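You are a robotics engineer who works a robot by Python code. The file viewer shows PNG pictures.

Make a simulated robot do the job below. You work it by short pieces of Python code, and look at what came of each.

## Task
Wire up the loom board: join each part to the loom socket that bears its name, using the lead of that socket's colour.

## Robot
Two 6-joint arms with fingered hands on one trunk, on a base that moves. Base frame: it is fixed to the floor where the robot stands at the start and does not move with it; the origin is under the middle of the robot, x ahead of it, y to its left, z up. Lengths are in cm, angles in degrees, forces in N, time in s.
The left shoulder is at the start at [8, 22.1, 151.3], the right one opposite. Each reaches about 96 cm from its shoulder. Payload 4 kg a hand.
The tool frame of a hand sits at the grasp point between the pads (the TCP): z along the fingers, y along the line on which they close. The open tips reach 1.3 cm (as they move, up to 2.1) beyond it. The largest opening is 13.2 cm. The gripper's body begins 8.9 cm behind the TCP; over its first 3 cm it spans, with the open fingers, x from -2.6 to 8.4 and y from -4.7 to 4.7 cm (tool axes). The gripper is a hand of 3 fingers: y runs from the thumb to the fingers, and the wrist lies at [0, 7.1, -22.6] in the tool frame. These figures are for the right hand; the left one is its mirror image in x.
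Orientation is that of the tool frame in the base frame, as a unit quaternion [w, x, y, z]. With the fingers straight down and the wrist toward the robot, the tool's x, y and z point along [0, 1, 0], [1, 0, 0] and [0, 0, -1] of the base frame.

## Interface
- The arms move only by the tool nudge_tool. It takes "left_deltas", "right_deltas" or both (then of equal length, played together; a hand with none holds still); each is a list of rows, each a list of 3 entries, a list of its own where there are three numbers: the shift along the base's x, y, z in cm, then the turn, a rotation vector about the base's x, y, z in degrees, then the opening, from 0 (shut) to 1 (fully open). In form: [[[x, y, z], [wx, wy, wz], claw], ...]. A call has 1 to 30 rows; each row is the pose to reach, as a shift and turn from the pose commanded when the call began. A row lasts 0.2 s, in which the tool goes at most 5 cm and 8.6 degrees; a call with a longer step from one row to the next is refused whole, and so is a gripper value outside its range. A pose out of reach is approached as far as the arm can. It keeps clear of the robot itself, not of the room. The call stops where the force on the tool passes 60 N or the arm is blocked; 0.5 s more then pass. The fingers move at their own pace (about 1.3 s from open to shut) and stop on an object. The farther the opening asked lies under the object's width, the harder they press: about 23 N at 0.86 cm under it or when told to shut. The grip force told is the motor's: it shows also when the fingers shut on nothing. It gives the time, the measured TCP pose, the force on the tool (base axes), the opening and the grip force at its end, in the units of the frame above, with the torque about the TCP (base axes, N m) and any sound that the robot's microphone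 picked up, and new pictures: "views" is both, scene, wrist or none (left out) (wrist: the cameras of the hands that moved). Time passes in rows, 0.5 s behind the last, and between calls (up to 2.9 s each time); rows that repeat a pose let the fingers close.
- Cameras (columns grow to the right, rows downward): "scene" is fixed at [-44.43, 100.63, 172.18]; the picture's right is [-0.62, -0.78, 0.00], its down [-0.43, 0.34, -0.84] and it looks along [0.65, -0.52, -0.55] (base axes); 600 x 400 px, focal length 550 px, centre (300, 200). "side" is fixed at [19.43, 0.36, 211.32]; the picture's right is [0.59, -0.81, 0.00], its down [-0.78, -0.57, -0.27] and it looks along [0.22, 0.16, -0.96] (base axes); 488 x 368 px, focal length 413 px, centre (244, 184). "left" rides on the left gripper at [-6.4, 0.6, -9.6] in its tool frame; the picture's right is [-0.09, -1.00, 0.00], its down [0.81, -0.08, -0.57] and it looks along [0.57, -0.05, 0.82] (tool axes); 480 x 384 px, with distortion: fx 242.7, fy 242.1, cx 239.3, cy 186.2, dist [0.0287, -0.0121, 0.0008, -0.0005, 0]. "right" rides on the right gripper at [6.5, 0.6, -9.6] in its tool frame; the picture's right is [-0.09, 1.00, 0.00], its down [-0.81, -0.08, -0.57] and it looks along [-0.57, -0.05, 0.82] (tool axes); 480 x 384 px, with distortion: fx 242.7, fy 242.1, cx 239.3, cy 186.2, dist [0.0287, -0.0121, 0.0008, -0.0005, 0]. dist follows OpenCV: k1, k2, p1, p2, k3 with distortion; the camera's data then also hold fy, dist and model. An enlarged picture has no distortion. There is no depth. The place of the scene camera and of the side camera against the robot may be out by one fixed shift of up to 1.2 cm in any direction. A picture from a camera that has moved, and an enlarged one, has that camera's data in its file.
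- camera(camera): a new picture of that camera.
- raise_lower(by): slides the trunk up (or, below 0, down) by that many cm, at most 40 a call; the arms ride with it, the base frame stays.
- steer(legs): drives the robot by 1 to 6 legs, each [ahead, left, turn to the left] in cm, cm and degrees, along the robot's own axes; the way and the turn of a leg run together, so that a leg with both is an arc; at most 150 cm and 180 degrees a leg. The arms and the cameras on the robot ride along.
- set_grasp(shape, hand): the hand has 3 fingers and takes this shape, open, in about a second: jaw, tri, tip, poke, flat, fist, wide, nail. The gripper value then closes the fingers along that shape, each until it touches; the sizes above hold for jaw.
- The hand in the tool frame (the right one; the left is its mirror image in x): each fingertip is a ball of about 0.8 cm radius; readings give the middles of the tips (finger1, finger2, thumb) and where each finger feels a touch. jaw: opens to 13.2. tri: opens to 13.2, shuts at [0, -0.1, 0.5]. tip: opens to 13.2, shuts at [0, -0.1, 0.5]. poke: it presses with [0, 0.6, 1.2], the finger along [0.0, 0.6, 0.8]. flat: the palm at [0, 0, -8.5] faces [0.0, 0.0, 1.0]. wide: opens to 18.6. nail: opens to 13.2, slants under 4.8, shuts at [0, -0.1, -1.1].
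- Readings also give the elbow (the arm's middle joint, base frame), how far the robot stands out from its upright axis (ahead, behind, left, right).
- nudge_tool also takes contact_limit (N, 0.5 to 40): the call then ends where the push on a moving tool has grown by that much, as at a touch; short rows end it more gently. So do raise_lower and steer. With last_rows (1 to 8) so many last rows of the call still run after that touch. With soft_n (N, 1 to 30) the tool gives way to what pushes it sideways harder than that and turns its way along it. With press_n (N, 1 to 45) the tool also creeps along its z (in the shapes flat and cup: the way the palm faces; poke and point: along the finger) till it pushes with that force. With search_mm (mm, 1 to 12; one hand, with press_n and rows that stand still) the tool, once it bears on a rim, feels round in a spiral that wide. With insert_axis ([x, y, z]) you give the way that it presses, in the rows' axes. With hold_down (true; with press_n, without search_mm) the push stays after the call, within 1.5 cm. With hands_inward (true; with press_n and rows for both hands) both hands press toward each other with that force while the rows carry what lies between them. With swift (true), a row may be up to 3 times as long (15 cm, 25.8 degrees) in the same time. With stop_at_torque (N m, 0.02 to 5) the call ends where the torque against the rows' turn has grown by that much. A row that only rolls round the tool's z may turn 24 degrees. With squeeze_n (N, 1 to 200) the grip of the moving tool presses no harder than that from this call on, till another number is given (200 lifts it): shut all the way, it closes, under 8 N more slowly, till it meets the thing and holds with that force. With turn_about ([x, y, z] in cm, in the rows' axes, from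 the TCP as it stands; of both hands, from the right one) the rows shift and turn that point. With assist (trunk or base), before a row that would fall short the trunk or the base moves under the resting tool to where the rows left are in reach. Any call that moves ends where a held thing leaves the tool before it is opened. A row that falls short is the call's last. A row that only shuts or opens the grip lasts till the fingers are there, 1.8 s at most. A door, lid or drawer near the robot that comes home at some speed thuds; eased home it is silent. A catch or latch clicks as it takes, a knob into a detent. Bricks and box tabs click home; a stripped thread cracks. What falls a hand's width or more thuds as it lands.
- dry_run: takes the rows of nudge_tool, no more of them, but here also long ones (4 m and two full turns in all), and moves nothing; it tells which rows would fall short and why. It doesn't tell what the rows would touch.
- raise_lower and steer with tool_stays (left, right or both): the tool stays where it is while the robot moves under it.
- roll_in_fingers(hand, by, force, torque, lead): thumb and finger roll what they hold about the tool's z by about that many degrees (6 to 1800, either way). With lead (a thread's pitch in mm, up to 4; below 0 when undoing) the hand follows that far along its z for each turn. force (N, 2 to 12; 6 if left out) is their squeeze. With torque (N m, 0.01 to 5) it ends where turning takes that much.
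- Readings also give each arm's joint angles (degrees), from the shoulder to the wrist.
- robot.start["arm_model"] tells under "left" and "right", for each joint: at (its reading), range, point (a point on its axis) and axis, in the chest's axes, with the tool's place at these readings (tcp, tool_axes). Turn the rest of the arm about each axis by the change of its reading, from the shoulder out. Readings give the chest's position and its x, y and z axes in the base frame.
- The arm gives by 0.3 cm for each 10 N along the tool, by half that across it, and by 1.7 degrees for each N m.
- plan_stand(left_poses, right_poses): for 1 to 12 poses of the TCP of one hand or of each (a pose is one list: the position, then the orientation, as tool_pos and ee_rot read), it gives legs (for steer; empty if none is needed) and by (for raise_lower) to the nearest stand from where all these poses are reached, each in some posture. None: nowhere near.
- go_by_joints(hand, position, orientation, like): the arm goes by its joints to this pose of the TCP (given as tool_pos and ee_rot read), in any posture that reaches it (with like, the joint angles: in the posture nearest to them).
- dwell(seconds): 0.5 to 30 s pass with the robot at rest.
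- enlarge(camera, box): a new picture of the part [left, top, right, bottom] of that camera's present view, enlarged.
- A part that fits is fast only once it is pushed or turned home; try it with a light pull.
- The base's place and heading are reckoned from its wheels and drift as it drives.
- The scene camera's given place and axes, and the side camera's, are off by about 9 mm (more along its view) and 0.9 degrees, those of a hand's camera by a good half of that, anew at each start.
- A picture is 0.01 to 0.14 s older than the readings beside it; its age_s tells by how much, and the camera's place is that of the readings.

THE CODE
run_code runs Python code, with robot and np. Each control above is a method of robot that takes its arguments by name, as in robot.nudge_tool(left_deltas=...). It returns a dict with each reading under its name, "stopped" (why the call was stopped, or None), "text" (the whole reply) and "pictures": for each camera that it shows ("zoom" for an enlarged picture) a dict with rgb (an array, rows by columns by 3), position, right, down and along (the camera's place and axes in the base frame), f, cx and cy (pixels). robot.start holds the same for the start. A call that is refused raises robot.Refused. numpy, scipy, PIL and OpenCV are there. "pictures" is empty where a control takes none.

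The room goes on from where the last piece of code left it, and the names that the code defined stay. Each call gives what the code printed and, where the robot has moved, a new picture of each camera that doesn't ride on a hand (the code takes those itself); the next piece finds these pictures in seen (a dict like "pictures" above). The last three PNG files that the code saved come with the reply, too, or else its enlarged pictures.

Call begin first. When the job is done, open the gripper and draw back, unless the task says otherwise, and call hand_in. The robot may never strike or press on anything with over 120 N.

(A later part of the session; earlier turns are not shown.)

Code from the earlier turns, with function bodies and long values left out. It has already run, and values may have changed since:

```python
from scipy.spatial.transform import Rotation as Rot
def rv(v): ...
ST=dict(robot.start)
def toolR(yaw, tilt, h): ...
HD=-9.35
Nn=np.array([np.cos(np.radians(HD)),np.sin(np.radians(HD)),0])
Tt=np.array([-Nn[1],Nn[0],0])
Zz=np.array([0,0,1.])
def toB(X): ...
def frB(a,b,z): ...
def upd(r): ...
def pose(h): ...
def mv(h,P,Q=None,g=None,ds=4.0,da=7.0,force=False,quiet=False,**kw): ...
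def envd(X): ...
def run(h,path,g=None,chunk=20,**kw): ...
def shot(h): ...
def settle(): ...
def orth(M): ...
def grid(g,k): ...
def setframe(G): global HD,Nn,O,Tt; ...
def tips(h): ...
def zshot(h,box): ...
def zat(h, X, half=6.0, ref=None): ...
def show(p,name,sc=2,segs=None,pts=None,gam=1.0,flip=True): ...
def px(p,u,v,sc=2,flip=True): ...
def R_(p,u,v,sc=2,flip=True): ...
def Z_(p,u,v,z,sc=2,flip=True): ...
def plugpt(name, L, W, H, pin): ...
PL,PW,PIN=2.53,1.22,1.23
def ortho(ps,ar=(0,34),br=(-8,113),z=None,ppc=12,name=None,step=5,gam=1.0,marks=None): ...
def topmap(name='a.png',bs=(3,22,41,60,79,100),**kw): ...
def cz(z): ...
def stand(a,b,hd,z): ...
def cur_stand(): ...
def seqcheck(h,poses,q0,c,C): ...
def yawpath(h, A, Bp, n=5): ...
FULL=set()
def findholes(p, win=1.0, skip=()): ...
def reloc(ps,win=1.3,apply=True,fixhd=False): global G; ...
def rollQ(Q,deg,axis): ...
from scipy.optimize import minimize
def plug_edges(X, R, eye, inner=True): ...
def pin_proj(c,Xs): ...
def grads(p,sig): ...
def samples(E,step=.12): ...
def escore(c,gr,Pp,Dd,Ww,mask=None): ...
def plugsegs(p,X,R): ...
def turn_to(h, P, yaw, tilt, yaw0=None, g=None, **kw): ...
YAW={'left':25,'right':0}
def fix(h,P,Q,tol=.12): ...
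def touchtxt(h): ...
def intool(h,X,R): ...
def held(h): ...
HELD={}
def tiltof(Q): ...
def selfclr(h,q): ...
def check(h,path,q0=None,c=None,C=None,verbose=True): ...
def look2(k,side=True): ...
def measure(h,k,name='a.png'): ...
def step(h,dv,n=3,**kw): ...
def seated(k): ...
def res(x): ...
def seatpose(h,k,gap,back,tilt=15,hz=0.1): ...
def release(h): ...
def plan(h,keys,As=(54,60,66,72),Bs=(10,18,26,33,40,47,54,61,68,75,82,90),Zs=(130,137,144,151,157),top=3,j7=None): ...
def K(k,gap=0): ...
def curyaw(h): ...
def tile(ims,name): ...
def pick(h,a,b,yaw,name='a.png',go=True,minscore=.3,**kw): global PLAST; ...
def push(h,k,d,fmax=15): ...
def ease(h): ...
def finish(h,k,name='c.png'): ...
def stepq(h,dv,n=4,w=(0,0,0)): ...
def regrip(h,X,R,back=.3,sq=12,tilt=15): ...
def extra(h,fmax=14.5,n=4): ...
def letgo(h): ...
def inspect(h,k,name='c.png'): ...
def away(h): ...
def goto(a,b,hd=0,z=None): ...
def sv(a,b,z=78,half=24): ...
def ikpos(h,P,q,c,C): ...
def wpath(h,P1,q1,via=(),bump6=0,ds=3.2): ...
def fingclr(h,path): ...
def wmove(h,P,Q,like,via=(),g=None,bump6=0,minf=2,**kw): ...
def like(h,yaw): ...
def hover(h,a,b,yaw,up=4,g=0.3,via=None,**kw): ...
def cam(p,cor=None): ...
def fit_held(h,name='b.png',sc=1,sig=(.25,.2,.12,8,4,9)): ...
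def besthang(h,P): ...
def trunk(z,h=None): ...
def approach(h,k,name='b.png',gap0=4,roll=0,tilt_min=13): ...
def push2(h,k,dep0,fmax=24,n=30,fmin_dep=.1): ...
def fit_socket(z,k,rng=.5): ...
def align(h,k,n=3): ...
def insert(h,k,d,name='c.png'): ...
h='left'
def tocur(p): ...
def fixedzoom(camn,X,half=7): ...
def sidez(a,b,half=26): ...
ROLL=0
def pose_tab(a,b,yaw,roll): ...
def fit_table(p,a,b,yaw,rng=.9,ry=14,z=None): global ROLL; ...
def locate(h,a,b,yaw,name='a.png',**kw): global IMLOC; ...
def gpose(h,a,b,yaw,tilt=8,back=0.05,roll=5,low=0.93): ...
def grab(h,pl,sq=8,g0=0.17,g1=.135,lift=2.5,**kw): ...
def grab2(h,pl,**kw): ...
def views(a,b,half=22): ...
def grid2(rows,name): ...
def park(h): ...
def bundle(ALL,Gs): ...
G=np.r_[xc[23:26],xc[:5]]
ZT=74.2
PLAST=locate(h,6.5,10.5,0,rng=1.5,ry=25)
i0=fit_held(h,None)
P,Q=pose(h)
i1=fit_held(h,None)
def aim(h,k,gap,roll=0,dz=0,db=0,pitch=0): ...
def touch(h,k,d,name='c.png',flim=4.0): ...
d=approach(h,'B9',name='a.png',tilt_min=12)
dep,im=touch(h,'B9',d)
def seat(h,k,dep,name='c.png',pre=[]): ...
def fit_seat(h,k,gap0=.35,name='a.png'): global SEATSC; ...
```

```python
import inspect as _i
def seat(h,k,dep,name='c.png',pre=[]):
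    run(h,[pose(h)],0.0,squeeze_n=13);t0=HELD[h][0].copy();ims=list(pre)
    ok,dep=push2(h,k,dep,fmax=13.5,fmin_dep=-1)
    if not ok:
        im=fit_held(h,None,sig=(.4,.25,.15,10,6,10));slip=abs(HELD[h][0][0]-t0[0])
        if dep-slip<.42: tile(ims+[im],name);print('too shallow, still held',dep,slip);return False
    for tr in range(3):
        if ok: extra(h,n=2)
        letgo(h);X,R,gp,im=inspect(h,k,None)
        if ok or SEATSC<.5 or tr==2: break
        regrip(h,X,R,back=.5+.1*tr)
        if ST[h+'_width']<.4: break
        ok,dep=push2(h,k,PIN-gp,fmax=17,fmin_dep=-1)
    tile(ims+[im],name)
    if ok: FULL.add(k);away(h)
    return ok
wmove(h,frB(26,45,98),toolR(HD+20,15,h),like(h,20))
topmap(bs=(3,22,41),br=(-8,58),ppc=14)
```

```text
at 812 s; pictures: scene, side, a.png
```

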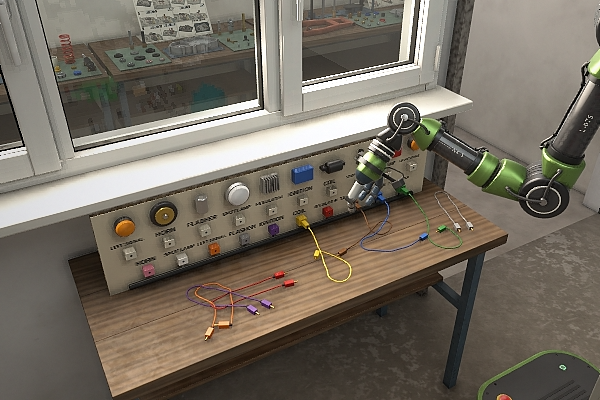

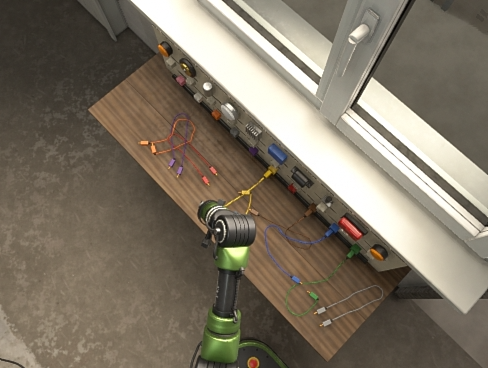

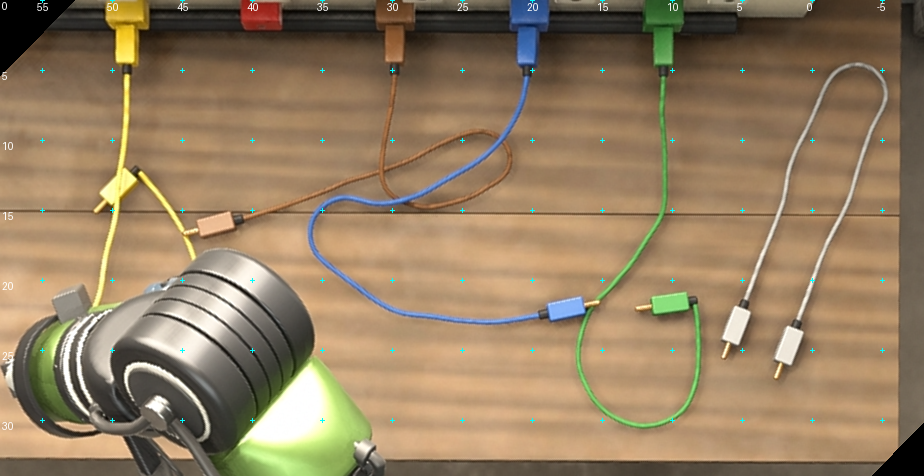

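```python
def plan(h,pl,k,As=(54,58,62,67,72),Bs=tuple(range(-22,125,7)),Zs=(137,144,151,157),top=2):
    poses=[gpose(h,*pl),(gpose(h,*pl)[0]+[0,0,4],gpose(h,*pl)[1])];ends=[(frB(*K(k,g)[:3]),toolR(HD,13,h)) for g in(0,6)]
    out=[];s=1 if h=='right' else -1;cs=cur_stand();cand=[(a,b,z) for a in As for b in Bs for z in Zs if not(a<62 and not 32<b<74)]+[(round(cs[0]),round(cs[1]),z) for z in Zs]
    for a,b,z in cand:
        sh=b-s*22
        if abs(sh-pl[1])>40 or abs(sh-K(k)[1])>35: continue
        c,C=stand(a,b,0,z);m,qs=seqcheck(h,poses,like(h,pl[2]),c,C)
        if m<0: continue
        m2,q2=seqcheck(h,ends,like(h,0),c,C);m=min(m,m2,min(selfclr(h,q) for q in qs+q2)*4+4)
        out.append((round(m),(a,b,0,z),qs[0].round(0).tolist(),q2[0].round(0).tolist()))
    out.sort(key=lambda o:-(min(o[0],14)-.1*np.hypot(o[1][0]-cs[0],o[1][1]-cs[1])))
    for o in out[:top]:print(h,k,o)
    return out
o=plan('left',(21.7,10.2,99),'T7');o=plan('left',(22.1,17.7,-83),'T9');o=plan('left',(16,42.5,102),'T8');o=plan('right',(16,42.5,102),'T8')
```

```text
left T7 (15, (62, -8, 0, 157), [-9.0, 15.0, 0.0, 39.0, 5.0, -89.0, 20.0], [8.0, 14.0, 0.0, 61.0, -43.0, -64.0, -77.0])
left T7 (14, (62, -15, 0, 157), [1.0, 14.0, 0.0, 40.0, -1.0, -90.0, 12.0], [17.0, 17.0, 0.0, 56.0, -43.0, -57.0, -83.0])
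left T9 (19, (67, 6, 0, 151), [-14.0, -3.0, 0.0, 74.0, -10.0, -36.0, -150.0], [-29.0, 36.0, 0.0, 36.0, -40.0, -86.0, -48.0])
left T9 (16, (72, 6, 0, 144), [-12.0, 1.0, 0.0, 82.0, -7.0, -48.0, -155.0], [-27.0, 43.0, 0.0, 37.0, -41.0, -90.0, -54.0])
left T8 (11, (62, -1, 0, 151), [24.0, 28.0, 0.0, 30.0, -13.0, -92.0, -5.0], [-13.0, 13.0, 0.0, 73.0, -42.0, -86.0, -69.0])
left T8 (9, (62, -15, 0, 144), [37.0, 38.0, 0.0, 26.0, -20.0, -94.0, -18.0], [4.0, 10.0, 0.0, 88.0, -39.0, -84.0, -90.0])
right T8 (14, (67, 27, 0, 144), [-40.0, 26.0, 0.0, 47.0, -16.0, -40.0, -139.0], [-22.0, 24.0, 0.0, 68.0, -42.0, -96.0, -67.0])
right T8 (19, (62, 27, 0, 151), [-44.0, 27.0, 0.0, 32.0, -27.0, -28.0, -124.0], [-24.0, 18.0, 0.0, 66.0, -41.0, -91.0, -60.0])
at 812 s; pictures: none, as the robot has not moved
```

```python
def wtry(h,P,Q,lk,vias,**kw):
    err=None
    for via in vias:
        for b6 in(0,12):
            try: return wmove(h,P,Q,lk,via=via,bump6=b6,**kw)
            except RuntimeError as e: err=e
    raise err
_check=check
def check(h,path,q0=None,c=None,C=None,verbose=False): return _check(h,path,q0,c,C,verbose)
def hover(h,a,b,yaw,up=4,g=0.3,zsafe=85,**kw):
    P,Q=gpose(h,a,b,yaw,**kw);top=P+[0,0,up];B0=toB(pose(h)[0])
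    vias=[[frB(a+.3*(B0[0]-a),b+.3*(B0[1]-b),zsafe+1),top+[0,0,3.5]],[top+[0,0,3.5]],[frB(17,(b+B0[1])/2,zsafe),top+[0,0,3]],[frB(15,B0[1],zsafe),frB(15,b,zsafe-1)],[]]
    wtry(h,top,Q,like(h,yaw),vias,g=g);YAW[h]=yaw;fix(h,top,Q,.3);settle()
def fetch(h,a,b,yaw,name='a.png',hov=True,**kw):
    global PLAST,IMH
    if hov: hover(h,a,b,yaw)
    PLAST=locate(h,a,b,yaw,name=name,rng=1.1,ry=18)
    rolled=abs((ROLL+45)%90-45)>12
    grab2(h,PLAST,**{**(dict(g0=.2,g1=.17,tilt=10,roll=3,back=.08,low=.9) if rolled else dict(tilt=8,roll=5,back=.05,low=.88)),**kw})
    IMH=fit_held(h,None);t,R=HELD[h];tile([IMLOC,IMH],name)
    good=abs(R[1,0])<.13 and ST[h+'_width']>.7 and t[2]<1.05;print('GOOD' if good else 'POOR GRIP');return good
def carry(h,k,via=None,z=None,stand_=None):
    B0=toB(pose(h)[0]);Bk=K(k);P,Q=pose(h);mv(h,P+[0,0,3],Q,force=True,quiet=True)
    P=frB(13,Bk[1],max(Bk[2]+1,84));Q=toolR(HD,18,h)
    wtry(h,P,Q,like(h,0),[via] if via else [[frB(max(B0[0],17),(B0[1]+Bk[1])/2,84)],[frB(15,(B0[1]+Bk[1])/2,83)],[]],ds=2);settle()
    try: reloc([shot(h)],win=1.0,fixhd=True)
    except Exception as e: print('no reloc')
def doin(h,k,name='b.png',**kw):
    global DEP
    d=approach(h,k,name=name,tilt_min=12,**kw);DEP,im=touch(h,k,d,name=name)
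    if DEP<.24: print('early contact');return False
    return seat(h,k,DEP,name=name,pre=[im])
trunk(157);goto(62,-8)
if fetch(h,21.7,10.2,99): carry(h,'T7');doin(h,'T7')
```

```text
stand [ 61.7  -8.2  -0.3 156.8]
plug a 21.30 b 10.15 yaw 98.3 roll 0 score 0.70
plug a 21.43 b 10.07 yaw 98.4 roll 0 score 0.70
tips over table [0.85 1.21 0.85] err(tool) [0.07 0.13 0.05] F [-0.14  0.74  3.15]
F [-0.25, -0.22, 1.68] w 1.0
w 0.99 gf 8.4
['left_fingertips: [[-1.12, 1.25, 0.5], [1.23, 1.18, 0.54], [0.05, -1.39, 0.4]]', 'left_touch: [[-1.25, 0.62, 0.55], [1.1, 0.56, 0.42], [0.01, -0.69, 0.33]]']
held fit [-0.01 -0.11  0.05 -1.26 -1.39  0.97] score 0.60 in tool [-0.04 -0.06  0.71] axis [ 0.99 -0.02  0.11]
GOOD
reloc [-0.   -0.06  0.04 -0.02] {'B6': 0.1, 'T5': 0.3, 'T7': 0.2}
held fit [-0.06 -0.    0.11  2.72  4.06 -0.49] score 0.60 in tool [-0.09 -0.05  0.6 ] axis [ 0.98 -0.01  0.18]
meas: gap 1.31 db 0.17 dz -0.17 yaw 0.2 pitch 0.9 | plug 0.60 ring 0.98 shift -0.05 -0.01
meas: gap 0.48 db -0.03 dz 0.04 yaw 0.1 pitch 0.9 | plug 0.60 ring 0.99 shift 0.00 0.01
tilt 12.0 q [9.1, 11.1, 0.0, 65.0, -42.6, -64.1, -80.0]
touch -0.21:0.2 -0.05:1.3 -0.04:1.8 0.09:3.5 0.21:4.1 []
early contact
at 851 s; pictures: scene, side, a.png, b.png
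```

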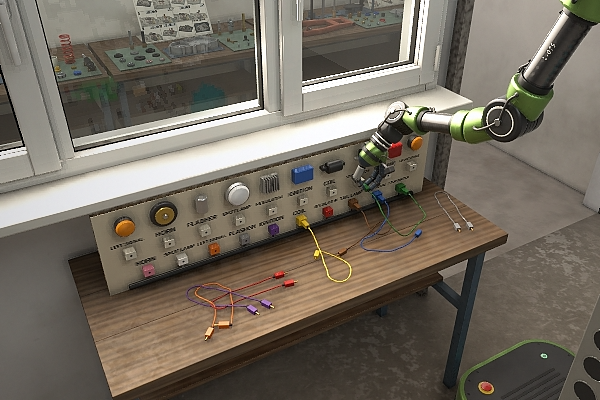

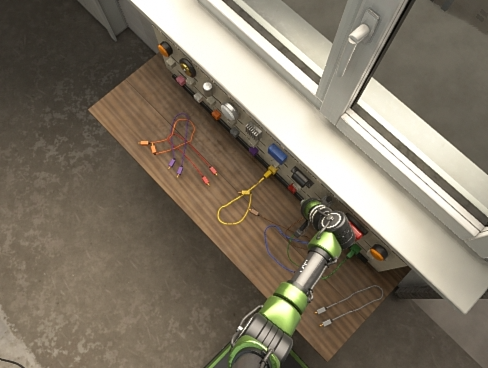

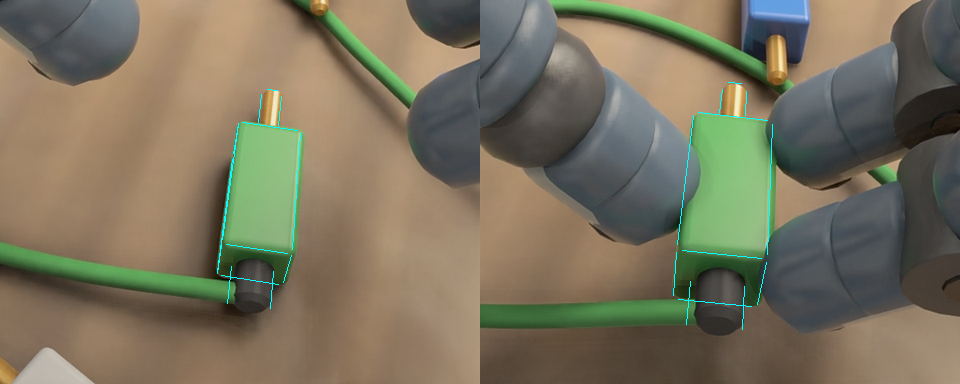

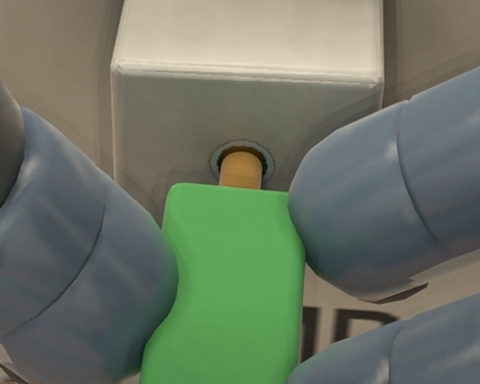

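```python
ok=seat(h,'T7',DEP+.1)
wmove(h,frB(26,45,98),toolR(HD+20,15,h),like(h,20))
topmap(bs=(3,22,41),br=(-8,58),ppc=12)
```

```text
T7 0.37:6 0.55:5 0.55:7 0.58:8 0.65:11 0.68:13 0.70:16 Flat -0.8 2.8 T [ 0.02  0.1  -0.06] NO SNAP
held fit [-0.02 -0.03 -0.03  1.95  2.81  1.05] score 0.47 in tool [-0.15 -0.02  0.57] axis [ 0.97 -0.04  0.24]
seat T7: gap 0.43 roll 9 pitch 2.0 yaw 1.5 shift 0.04 0.03 scores [0.68 0.29]
regrip err [-0.05  0.09 -0.15] F [-0.26, 0.16, 0.04] w 1.0
['left_fingertips: [[-1.21, 1.28, 0.47], [1.22, 1.13, 0.53], [0.02, -1.29, 0.45]]', 'left_touch: [[-0.82, 0.81, 0.59], [1.1, 0.6, 0.52], [-0.04, -0.62, 0.43]]']
T7 0.83:2 0.84:5 0.93:7 0.94:9 0.83:10 0.88:12 1.22:11['heard: snap'] Flat 0.0 -1.4 T [ 0.01  0.07 -0.04] SNAP
extra 0.01:12 0.02:15
seat T7: gap 0.09 roll 7 pitch -1.2 yaw 1.5 shift -0.09 0.17 scores [0.65 0.32]
at 887 s; pictures: scene, side, c.png, a.png
```

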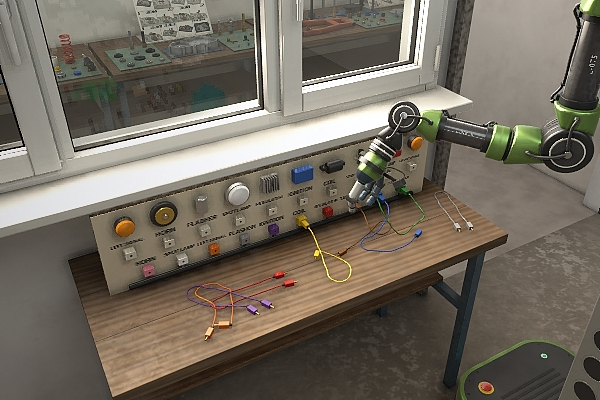

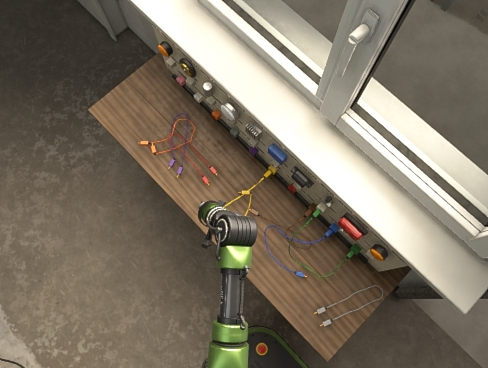

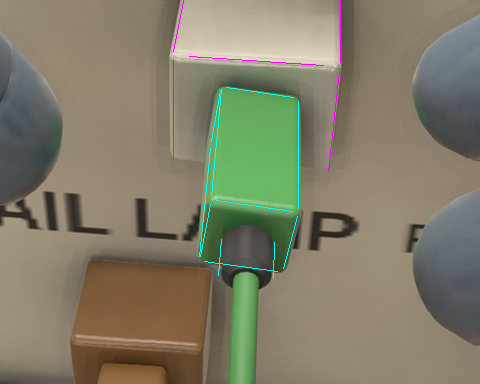

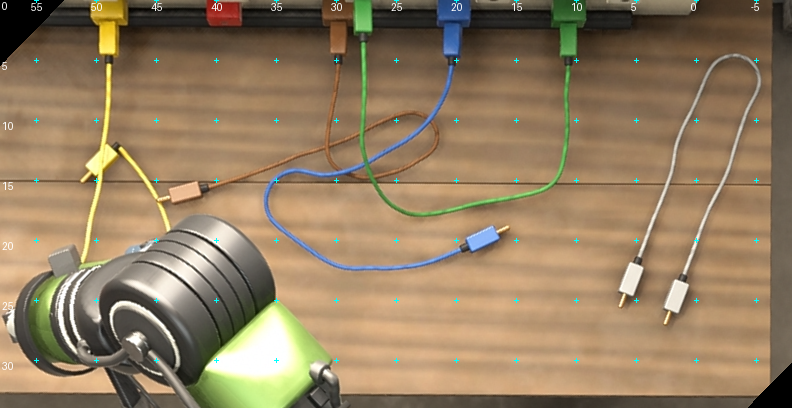

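```python
def doin(h,k,name='b.png',**kw):
    global DEP
    d=approach(h,k,name=name,tilt_min=12,**kw);DEP,im=touch(h,k,d,name=name)
    if DEP<.16: print('early contact');return False
    return seat(h,k,DEP,name=name,pre=[im])
o=plan('left',(20,17.8,-64),'T9',top=1);a_,b_,_,z_=o[0][1];goto(a_,b_,0,z_)
if fetch(h,20,17.8,-64): carry(h,'T9');doin(h,'T9')
```

```text
left T9 (15, (62, -8, 0, 157), [9.0, -4.0, 0.0, 63.0, -10.0, -24.0, -152.0], [-17.0, 17.0, 0.0, 56.0, -43.0, -79.0, -58.0])
stand [ 61.6  -8.2  -0.3 156.9]
plug a 19.56 b 17.75 yaw -64.6 roll 0 score 0.82
plug a 19.63 b 17.68 yaw -64.8 roll 0 score 0.77
tips over table [1.04 1.38 0.94] err(tool) [ 0.03  0.04 -0.06] F [-0.58 -0.05  2.86]
F [0.34, 0.23, 3.39] w 1.06
w 0.86 gf 5.5
['left_fingertips: [[-1.18, 1.15, 0.54], [1.28, 1.18, 0.51], [-0.04, -1.39, 0.34]]', 'left_touch: [[-0.99, 0.63, 0.52], [1.08, 0.63, 0.59], [0.05, -0.69, 0.46]]']
held fit [ 0.16 -0.04  0.05 -0.92  1.89  0.9 ] score 0.64 in tool [ 0.09 -0.04  0.62] axis [ 0.98 -0.01  0.17]
GOOD
reloc [-0.   -0.06 -0.1  -0.  ] {'T9': 0.0}
held fit [ 0.02 -0.02 -0.04  0.62  0.37 -0.55] score 0.65 in tool [ 0.1  -0.02  0.67] axis [ 0.98 -0.    0.18]
meas: gap 1.38 db 0.20 dz -0.04 yaw -0.1 pitch 1.2 | plug 0.65 ring 0.98 shift 0.05 0.02
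meas: gap 0.51 db -0.05 dz -0.00 yaw 0.1 pitch 1.1 | plug 0.66 ring 0.97 shift 0.14 0.03
tilt 11.9 q [-16.8, 13.7, 0.0, 61.7, -41.8, -80.9, -59.9]
touch -0.28:0.8 -0.19:3.1 -0.16:4.9 []
early contact
at 915 s; pictures: scene, side, a.png, b.png
```

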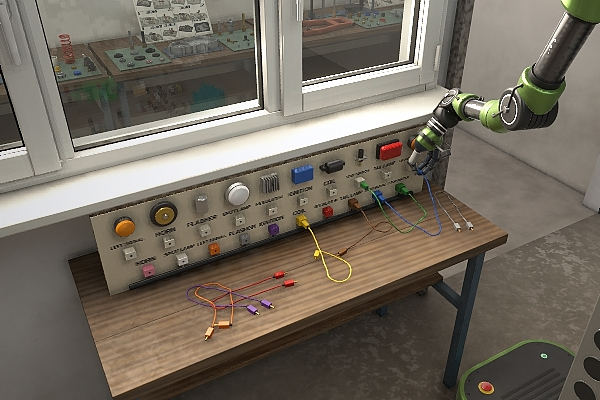

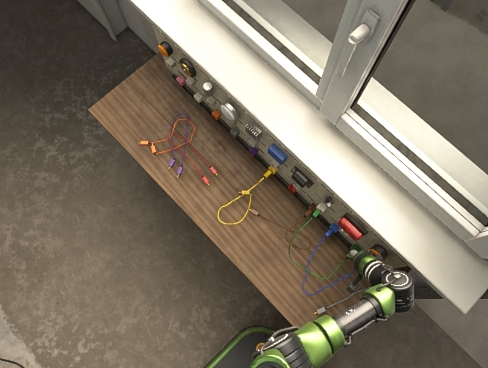

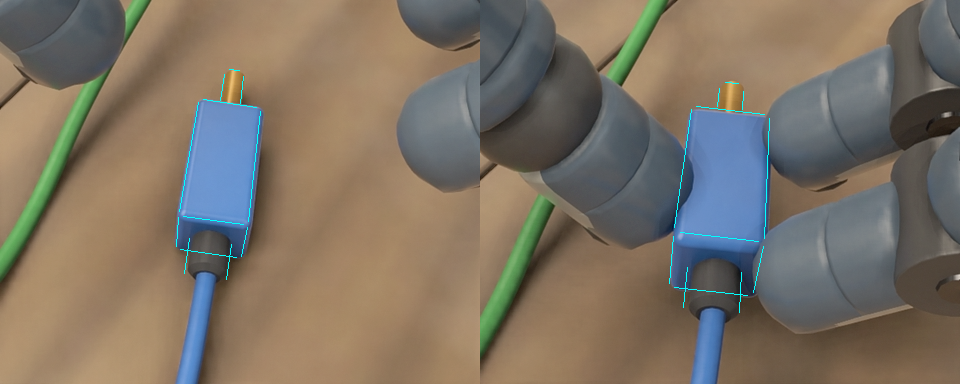

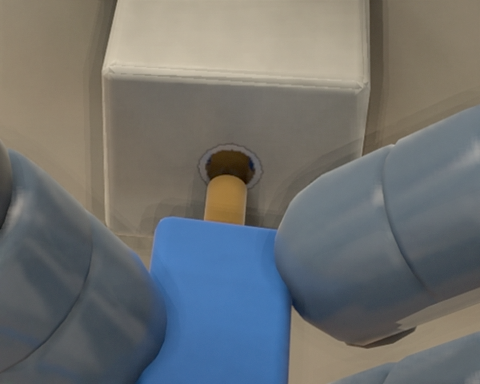

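```python
ZB={'left':.08,'right':0.0}
def touch(h,k,d,name='c.png',flim=4.0,bias=True):
    P0=pose(h)[0];gap=d@Nn;stepq(h,.8*(d-gap*Nn)+Nn*(gap-.3)+Zz*ZB[h]*bias);log=[];F=np.zeros(3)
    for i in range(11):
        lat=F-(F@Nn)*Nn;F,s=stepq(h,Nn*.12+np.clip(lat*.025,-.05,.05));dep=(pose(h)[0]-P0)@Nn-gap;log.append(f'{dep:.2f}:{-F@Nn:.1f}')
        if -F@Nn>flim or s or dep>.5:break
    print('touch',' '.join(log),s);z=zat(h,grid(G,k)-.3*Nn,1.2);im=show(z,name,1,gam=.7);return dep,im
def retouch(h,k,name='c.png'):
    # the pin bears on the face: its place there is unambiguous
    d,im=measure(h,k,None);X,R=held(h);tip=X+R[:,0]*(PL/2+PIN);r=tip-cam(shot(h))['position'];sl=r*((d@Nn)+.04)/(r@Nn);e=d-sl;e-=Nn*(e@Nn)
    print('offset on the face db %.2f dz %.2f'%(e@Tt,e[2]))
    stepq(h,-Nn*.5);settle();d1,im=measure(h,k,None);want=d1-sl+Nn*.04
    stepq(h,want-Nn*(want@Nn));settle();d2,im=measure(h,k,None)
    return touch(h,k,d2-sl+Nn*.04,name,bias=False)
DEP,im=retouch(h,'T9','a.png')
if DEP>.16: ok=seat(h,'T9',DEP,name='a.png',pre=[im])
```

```text
meas: gap 0.09 db -0.03 dz 0.13 yaw 0.3 pitch -0.2 | plug 0.62 ring 0.85 shift 0.11 0.00
offset on the face db -0.04 dz 0.23
meas: gap 0.41 db -0.08 dz -0.02 yaw 0.9 pitch 1.2 | plug 0.65 ring 0.96 shift 0.13 0.04
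meas: gap 0.43 db 0.06 dz -0.13 yaw 0.9 pitch 1.4 | plug 0.66 ring 0.79 shift 0.13 0.03
touch -0.19:-0.1 -0.07:0.3 0.06:1.2 0.10:1.3 0.24:3.2 0.32:4.5 []
T9 0.45:5 0.49:7 0.64:8 0.79:10 0.79:12 0.89:11 0.91:13 0.91:16 Flat -1.1 1.1 T [-0.01  0.13 -0.1 ] NO SNAP
held fit [-0.05 -0.02 -0.03  2.43  3.14  0.34] score 0.52 in tool [ 0.04 -0.02  0.67] axis [ 0.97 -0.03  0.23]
seat T9: gap 0.35 roll -0 pitch -1.2 yaw -1.4 shift 0.09 0.14 scores [0.8  0.35]
regrip err [ 0.02  0.1  -0.02] F [2.0, -0.5, -0.13] w 0.77
['left_fingertips: [[-1.23, 1.12, 0.51], [1.27, 1.27, 0.62], [-0.04, -1.1, 0.41]]', 'left_touch: [[-0.92, 0.73, 0.44], [1.07, 0.79, 0.46], [0.02, -0.52, 0.38]]']
T9 0.92:1 0.95:5 0.97:8 1.09:8['heard: snap'] Flat -0.6 0.9 T [ 0.01  0.04 -0.06] SNAP
extra 0.15:10 0.17:12
seat T9: gap 0.28 roll 2 pitch -4.6 yaw 1.2 shift 0.04 0.32 scores [0.86 0.34]
at 956 s; pictures: scene, side, a.png
```

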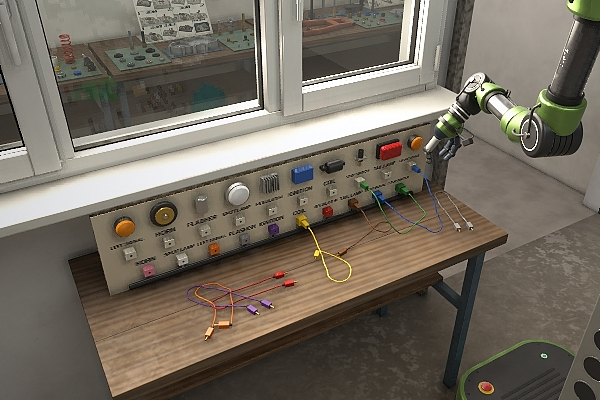

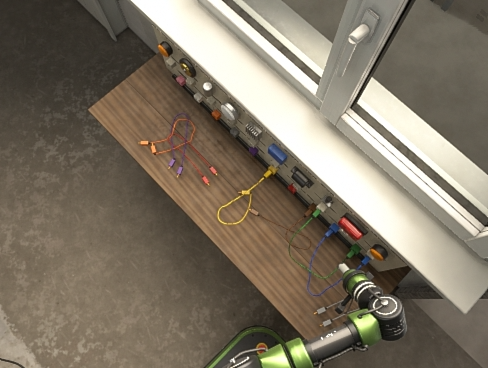

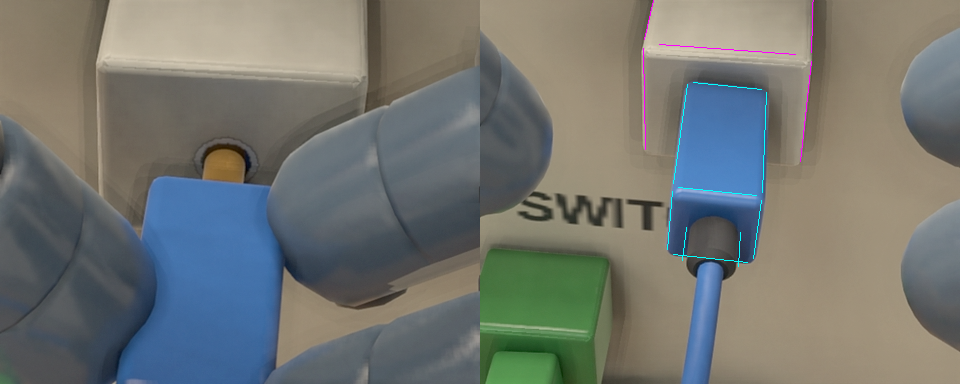

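```python
def doin(h,k,name='b.png',**kw):
    global DEP
    d=approach(h,k,name=name,tilt_min=12,**kw);DEP,im=touch(h,k,d,name=name)
    if DEP<.12: DEP,im=retouch(h,k,name)
    if DEP<.16: print('early contact');return False
    return seat(h,k,DEP,name=name,pre=[im])
wmove('left',frB(22,20,97),toolR(HD,15,'left'),like('left',0));park('left')
goto(62,27,0,151);h='right'
topmap(bs=(22,41,60),br=(5,70),ppc=12)
```

```text
stand [ 62.3  27.4  -0.3 151.1]
at 969 s; pictures: scene, side, a.png
```

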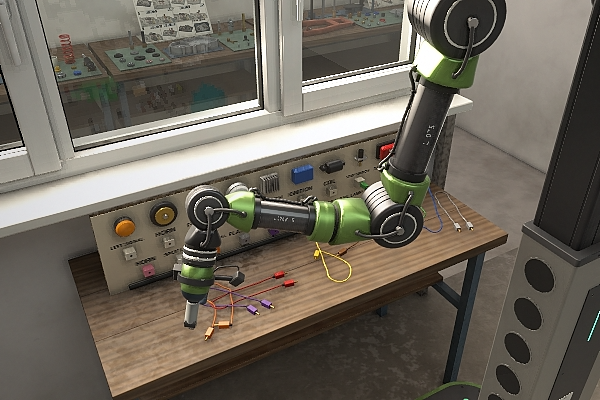

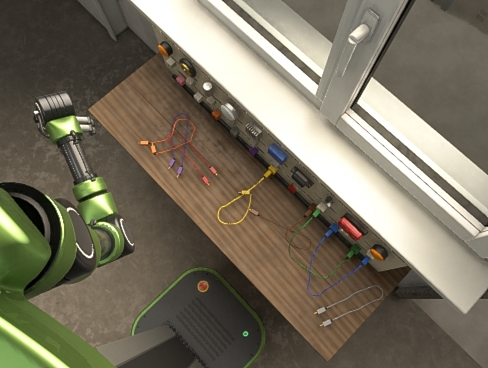

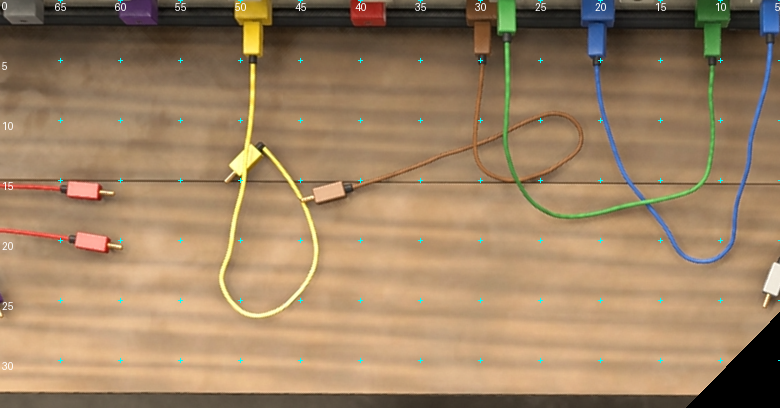

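```python
wtry(h,frB(20,12,94),toolR(HD+10,15,h),like(h,10),[[],[frB(22,-15,96)],[frB(16,-15,92)]],g=1);settle()
wmove(h,frB(17,36,90),toolR(HD+10,28,h),like(h,10));settle();reloc([shot(h)])
hover(h,16,42.5,105,zsafe=86)
if fetch(h,16,42.5,105,hov=False):
    carry(h,'T8',via=[frB(19,38,87),frB(19,27,90)]);print(ST['right_mean force']);doin(h,'T8')
```

```text
reloc [ 0.3   0.01  0.1  -0.01] {'B6': 0.1, 'T5': 0.4, 'T6': 0.2, 'T8': 0.3}
plug a 15.98 b 42.47 yaw 104.8 roll 0 score 0.59
plug a 16.04 b 42.31 yaw 105.0 roll 0 score 0.60
tips over table [1.03 1.35 0.96] err(tool) [-0.25 -0.12 -0.03] F [-0.22 -0.48  1.77]
F [-0.12, -0.18, 0.43] w 0.99
w 0.98 gf 8.1
['right_fingertips: [[1.22, 1.22, 0.5], [-1.1, 1.32, 0.5], [-0.05, -1.29, 0.37]]', 'right_touch: [[1.05, 0.63, 0.41], [-1.12, 0.7, 0.58], [-0.01, -0.57, 0.51]]']
held fit [ 0.02 -0.   -0.01  1.66  0.12  0.66] score 0.50 in tool [0.14 0.01 0.85] axis [-0.99  0.01  0.15]
GOOD
reloc [-0.   -0.01 -0.13 -0.03] {'B6': 0.2, 'T8': 0.3}
[-0.04, 0.35, 0.08]
held fit [ 0.04 -0.02 -0.02  3.02  2.37  0.68] score 0.57 in tool [ 0.1  -0.01  0.88] axis [-0.98  0.02  0.19]
meas: gap 1.37 db 0.10 dz 0.31 yaw 0.0 pitch -0.3 | plug 0.50 ring 0.97 shift 0.16 0.03
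meas: gap 0.33 db -0.14 dz 0.18 yaw 0.1 pitch -1.3 | plug 0.49 ring 0.97 shift 0.12 -0.00
meas: gap 0.35 db 0.00 dz -0.01 yaw -0.7 pitch -0.0 | plug 0.50 ring 0.95 shift 0.12 0.01
tilt 12.3 q [-24.0, 15.9, 0.0, 69.2, -40.8, -93.0, -60.2]
touch -0.23:-0.2 0.03:0.1 -0.02:-0.2 0.16:1.8 0.16:3.0 0.25:3.5 0.36:5.4 []
T8 0.40:9 0.50:10 Flat 1.3 1.1 T [-0.05 -0.36  0.25] NO SNAP
held fit [-0.25  0.02  0.13 -0.65  4.95  1.88] score 0.54 in tool [0.29 0.06 0.67] axis [-0.95  0.03  0.3 ]
too shallow, still held 0.49819614374293025 0.2195864776620614
at 1013 s; pictures: scene, side, a.png, b.png
```

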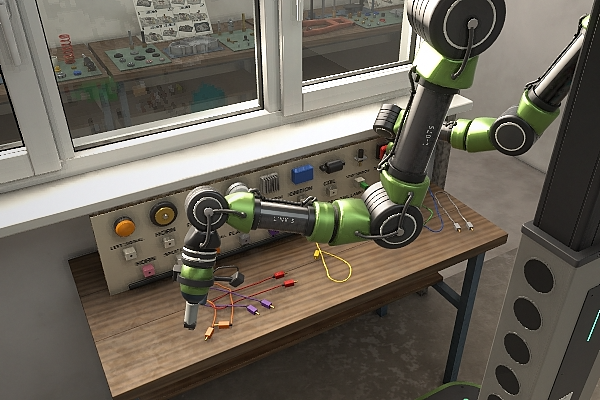

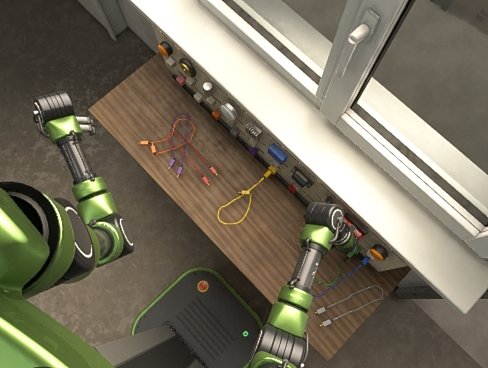

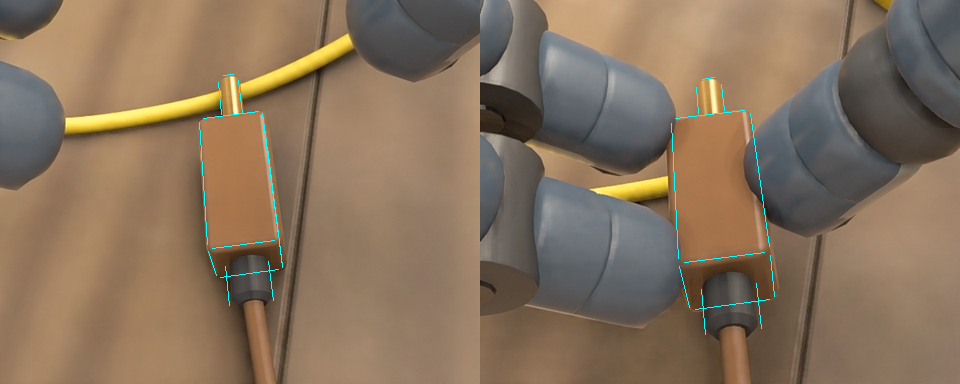

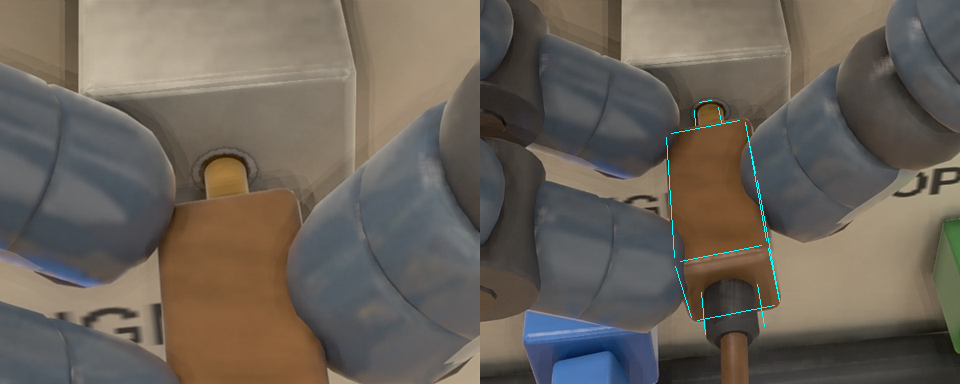

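```python
ease(h);stepq(h,-Nn*.08)
P,Q=pose(h);piv=grid(G,'T8')+Nn*.15;Rr=rv(Tt*-5)
run(h,[(piv+rv(Tt*-5*t)@(P-piv),rv(Tt*-5*t)@Q) for t in(.25,.5,.75,1,1)]);settle();print(tiltof(pose(h)[1]),ST['right_mean force'],ST['right_wrist_torque'])
ok,dep=push2(h,'T8',.33,fmax=13.5,fmin_dep=-1)
z=zat(h,grid(G,'T8')-.3*Nn,1.2);tile([show(z,None,1,gam=.7),show(sidez(5,22,12),None,1,flip=False).resize((509,384))],'a.png')
```

```text
17.296334271664165 [0.29, 0.28, 0.5] [0.0, -0.02, 0.01]
T8 0.32:2 0.39:3 0.70:3 0.72:4 0.74:6 0.76:10 0.77:13 0.77:14 Flat 0.8 1.6 T [0.01 0.05 0.11] NO SNAP
at 1025 s; pictures: scene, side, a.png
```

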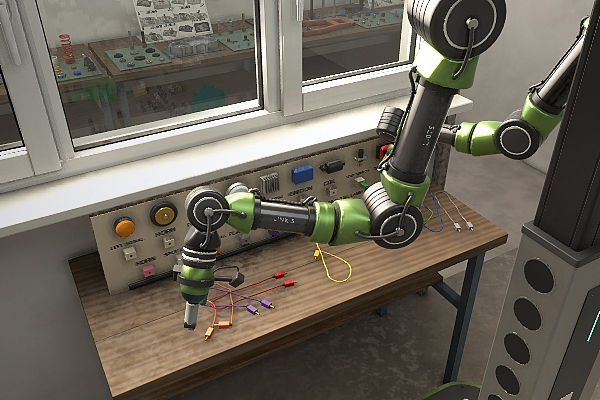

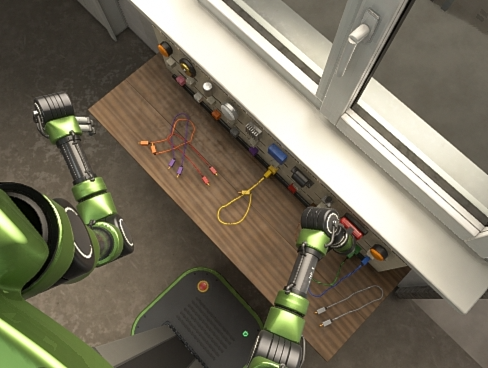

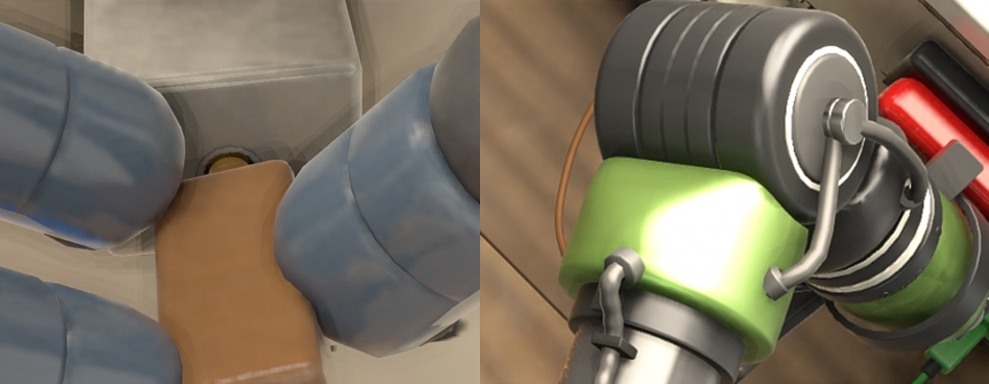

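```python
def inspect(h,k,name='c.png'):
    P,Q=seatpose(h,k,.4,.3,tilt=18);mv(h,P-Nn*2+Zz*2.5,Q,g=.3,force=True,quiet=True);settle();return fit_seat(h,k,name=name)
def home(h,k,name='c.png',pre=[],ok=False):
    for tr in range(3):
        if ok: extra(h,n=2)
        letgo(h);X,R,gp,im=inspect(h,k,None)
        if ok or SEATSC<.5 or tr==2: break
        X=X.copy();X[2]=grid(G,k)[2]-R[2,0]*1.6+.05
        regrip(h,X,R,back=.5+.1*tr,tilt=19)
        if ST[h+'_width']<.4: break
        ok,dep=push2(h,k,PIN-gp,fmax=17,fmin_dep=-1)
    tile(list(pre)+[im],name)
    if ok: FULL.add(k);away(h)
    return ok
def seat(h,k,dep,name='c.png',pre=[]):
    run(h,[pose(h)],0.0,squeeze_n=13);t0=HELD[h][0].copy()
    ok,dep=push2(h,k,dep,fmax=13.5,fmin_dep=-1)
    if not ok:
        im=fit_held(h,None,sig=(.4,.25,.15,10,6,10));slip=abs(HELD[h][0][0]-t0[0])
        if dep-slip<.42: tile(list(pre)+[im],name);print('too shallow, still held',dep,slip);return False
    return home(h,k,name,pre,ok)
def doin(h,k,name='b.png',**kw):
    global DEP
    d=approach(h,k,name=name,tilt_min=14,**kw);DEP,im=touch(h,k,d,name=name)
    if DEP<.12: DEP,im=retouch(h,k,name)
    if DEP<.16: print('early contact');return False
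    return seat(h,k,DEP,name=name,pre=[im])
ok=home(h,'T8')
wmove(h,frB(22,0,97),toolR(HD,15,h),like(h,0));park(h)
topmap(bs=(22,41,60,79,100),br=(5,113),ppc=13)
```

```text
seat T8: gap 0.48 roll -4 pitch 1.9 yaw -3.3 shift 0.28 -0.09 scores [0.48 0.32]
regrip err [0.1  0.22 0.06] F [-0.08, 0.24, 0.01] w 0.87
['right_fingertips: [[1.19, 0.84, 0.61], [-1.16, 0.88, 0.5], [0.04, -1.63, 0.36]]', 'right_touch: [[0.88, 0.35, 0.48], [-1.1, 0.28, 0.53], [0.07, -0.87, 0.39]]']
T8 0.77:3 0.78:3 0.91:6 0.87:7 0.91:8 1.05:10 1.10:12 1.25:12 1.25:15 1.27:18 Flat 1.4 -0.1 T [0.02 0.09 0.09] NO SNAP
seat T8: gap 0.17 roll -4 pitch -3.0 yaw -2.2 shift 0.23 -0.13 scores [0.55 0.34]
regrip err [-0.08 -0.12 -0.  ] F [-0.32, -0.55, -0.23] w 0.82
['right_fingertips: [[1.18, 1.25, 0.55], [-1.2, 1.19, 0.51], [0.06, -1.19, 0.37]]', 'right_touch: [[0.87, 0.71, 0.56], [-1.03, 0.67, 0.47], [0.0, -0.61, 0.38]]']
T8 1.09:2 1.09:4 1.08:7 1.14:9['heard: snap'] Flat -0.5 0.0 T [-0.01  0.04 -0.01] SNAP
extra 0.02:11 0.04:16
seat T8: gap 0.03 roll -4 pitch -2.8 yaw -2.5 shift 0.12 -0.02 scores [0.55 0.34]
at 1077 s; pictures: scene, side, c.png, a.png
```

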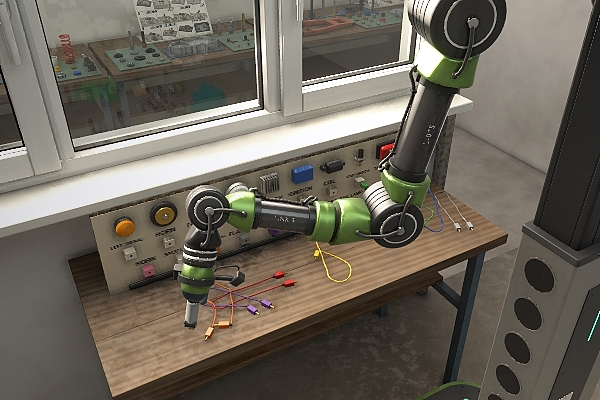

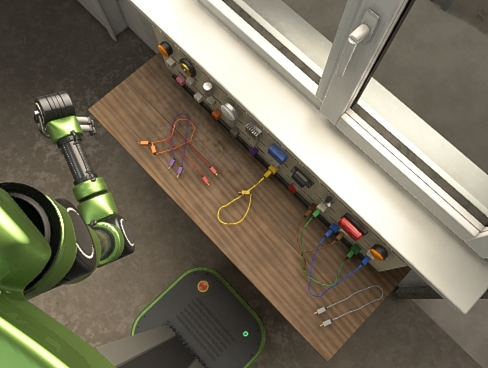

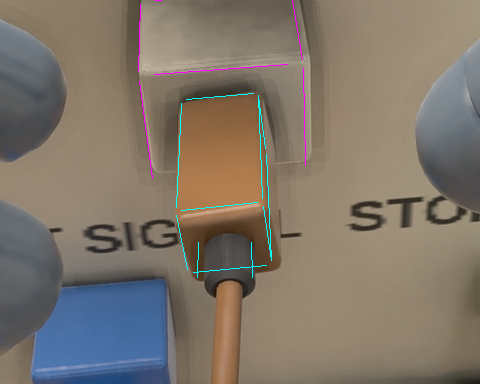

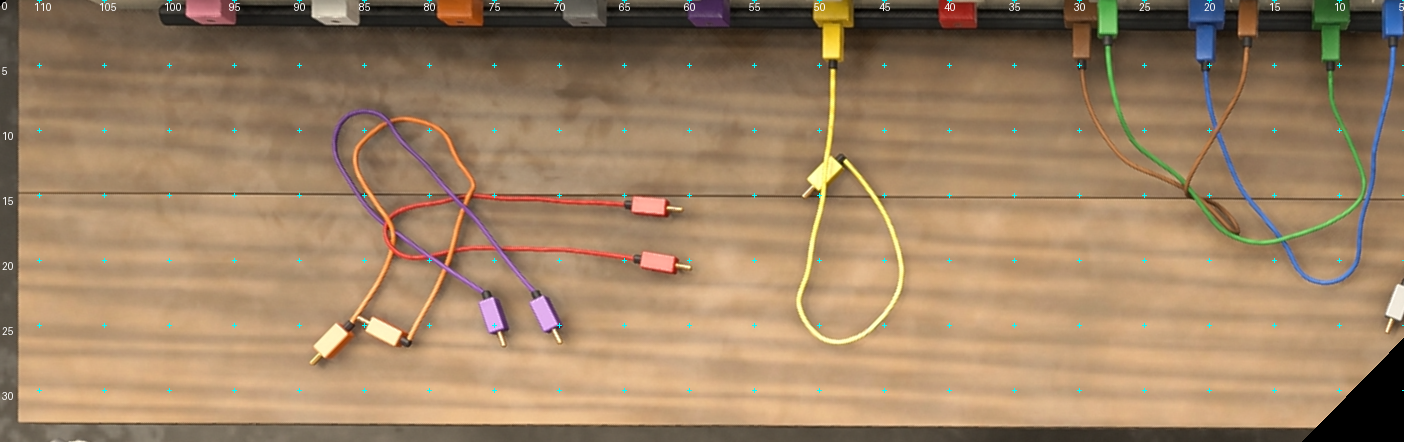

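```python
_gp=gpose
def gpose(h,a,b,yaw,rev=False,**kw):
    if rev: return _gp(h,a,b,yaw+180,**{**kw,'tilt':0,'back':0,'roll':3})
    return _gp(h,a,b,yaw,**kw)
goto(58,66,0,152);h='left'
wtry(h,frB(17,78,88),toolR(HD,25,h),like(h,0),[[],[frB(17,105,90)],[frB(15,110,88),frB(15,90,87)]],g=1);settle();reloc([shot(h)])
mv(h,frB(18,80,85),toolR(HD+10,-5,h),force=True,quiet=True);settle()
z=zat(h,frB(17,80,ZT),8);show(z,'b.png',2,gam=.8)
P,Q=gpose(h,24.3,70.5,-153,rev=True);wmove(h,P+[0,0,4],Q,like(h,27),via=[P+[0,0,7]],g=.3);settle()
PLAST=locate(h,24.3,70.5,-153,rng=1.1,ry=18)
```

```text
stand [ 57.6  66.7  -0.7 152. ]
reloc [ 0.01 -0.29  0.27 -0.  ] {'B1': 0.1, 'B2': 0.1, 'B3': 0.2, 'T1': 0.1, 'T2': 0.1, 'T3': 0.0}
plug a 24.01 b 70.70 yaw -152.2 roll 0 score 0.80
at 1090 s; pictures: scene, side, b.png, a.png
```

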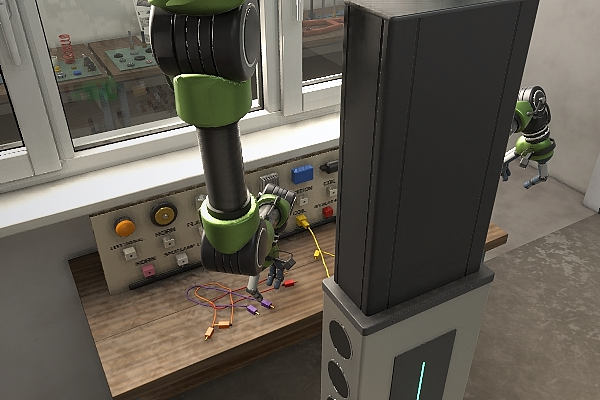

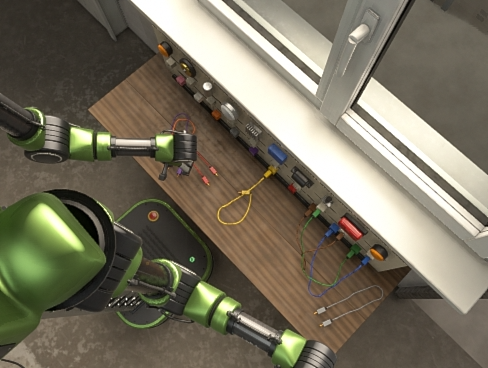

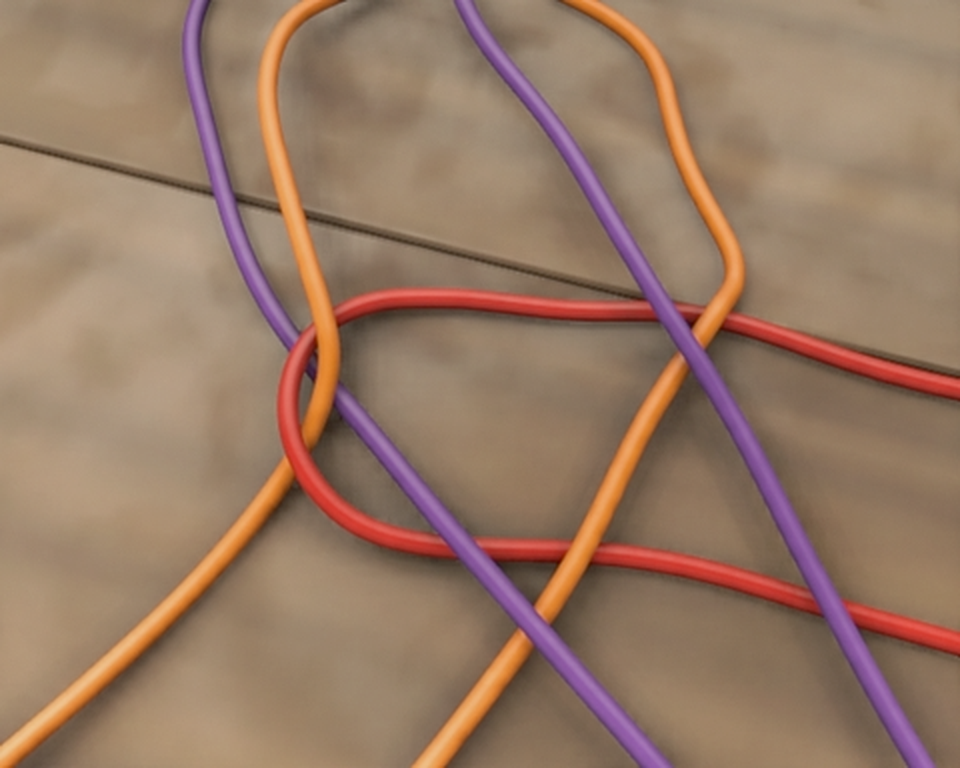

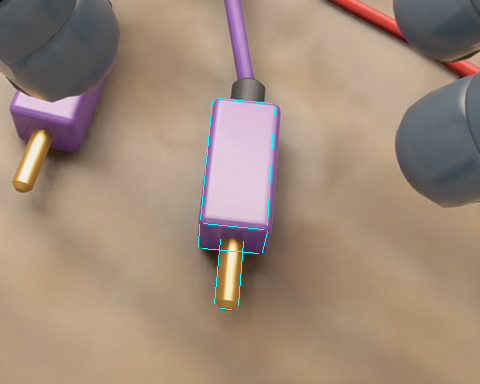

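```python
grab2(h,PLAST,rev=True,low=.88);i0=fit_held(h,None)
wmove(h,frB(14,99,86),toolR(HD-60,0,h),like(h,-60),via=[frB(22,73,84),frB(18,80,91),frB(14,90,92)],ds=1.5,minf=.5)
QP=toolR(HD+90,0,'right')
wtry('right',frB(17.2,68,81),QP,like('right',90),[[frB(20,40,95),frB(18,62,88)],[frB(16,30,92),frB(16,60,88)]],g=.16);settle()
s2=shot('right');i1=ortho([s2],ar=(8,28),br=(60,90),z=ZT+.2,ppc=19.2,step=2,gam=.8);tile([i0,i1.crop((0,0,576,384))],'a.png');print(ST['right_fingertips'])
```

```text
plug a 24.04 b 70.69 yaw -152.2 roll 0 score 0.80
tips over table [0.81 0.83 0.73] err(tool) [-0.11  0.11  0.06] F [-0.27  0.27  2.28]
F [0.33, 0.11, 0.52] w 1.06
w 1.06 gf 8.4
['left_fingertips: [[-1.23, 1.04, 0.55], [1.19, 1.11, 0.51], [0.0, -1.42, 0.32]]', 'left_touch: [[-1.11, 0.52, 0.48], [1.17, 0.62, 0.46], [0.04, -0.71, 0.41]]']
held fit [ 0.02  0.07  0.02  2.77  2.28 -1.04] score 0.69 in tool [ 0.04 -0.06  0.66] axis [-1.   -0.03  0.04]
!! right hand out of reach, approached as far as the arm can: row 11 (row 11: the arm would meet the robot's body; short by 0.5 cm and 1.0 degrees)
[[1.16, 1.92, 0.46], [-1.22, 1.8, 0.41], [0.04, -1.93, 0.39]]
at 1112 s; pictures: scene, side, a.png
```

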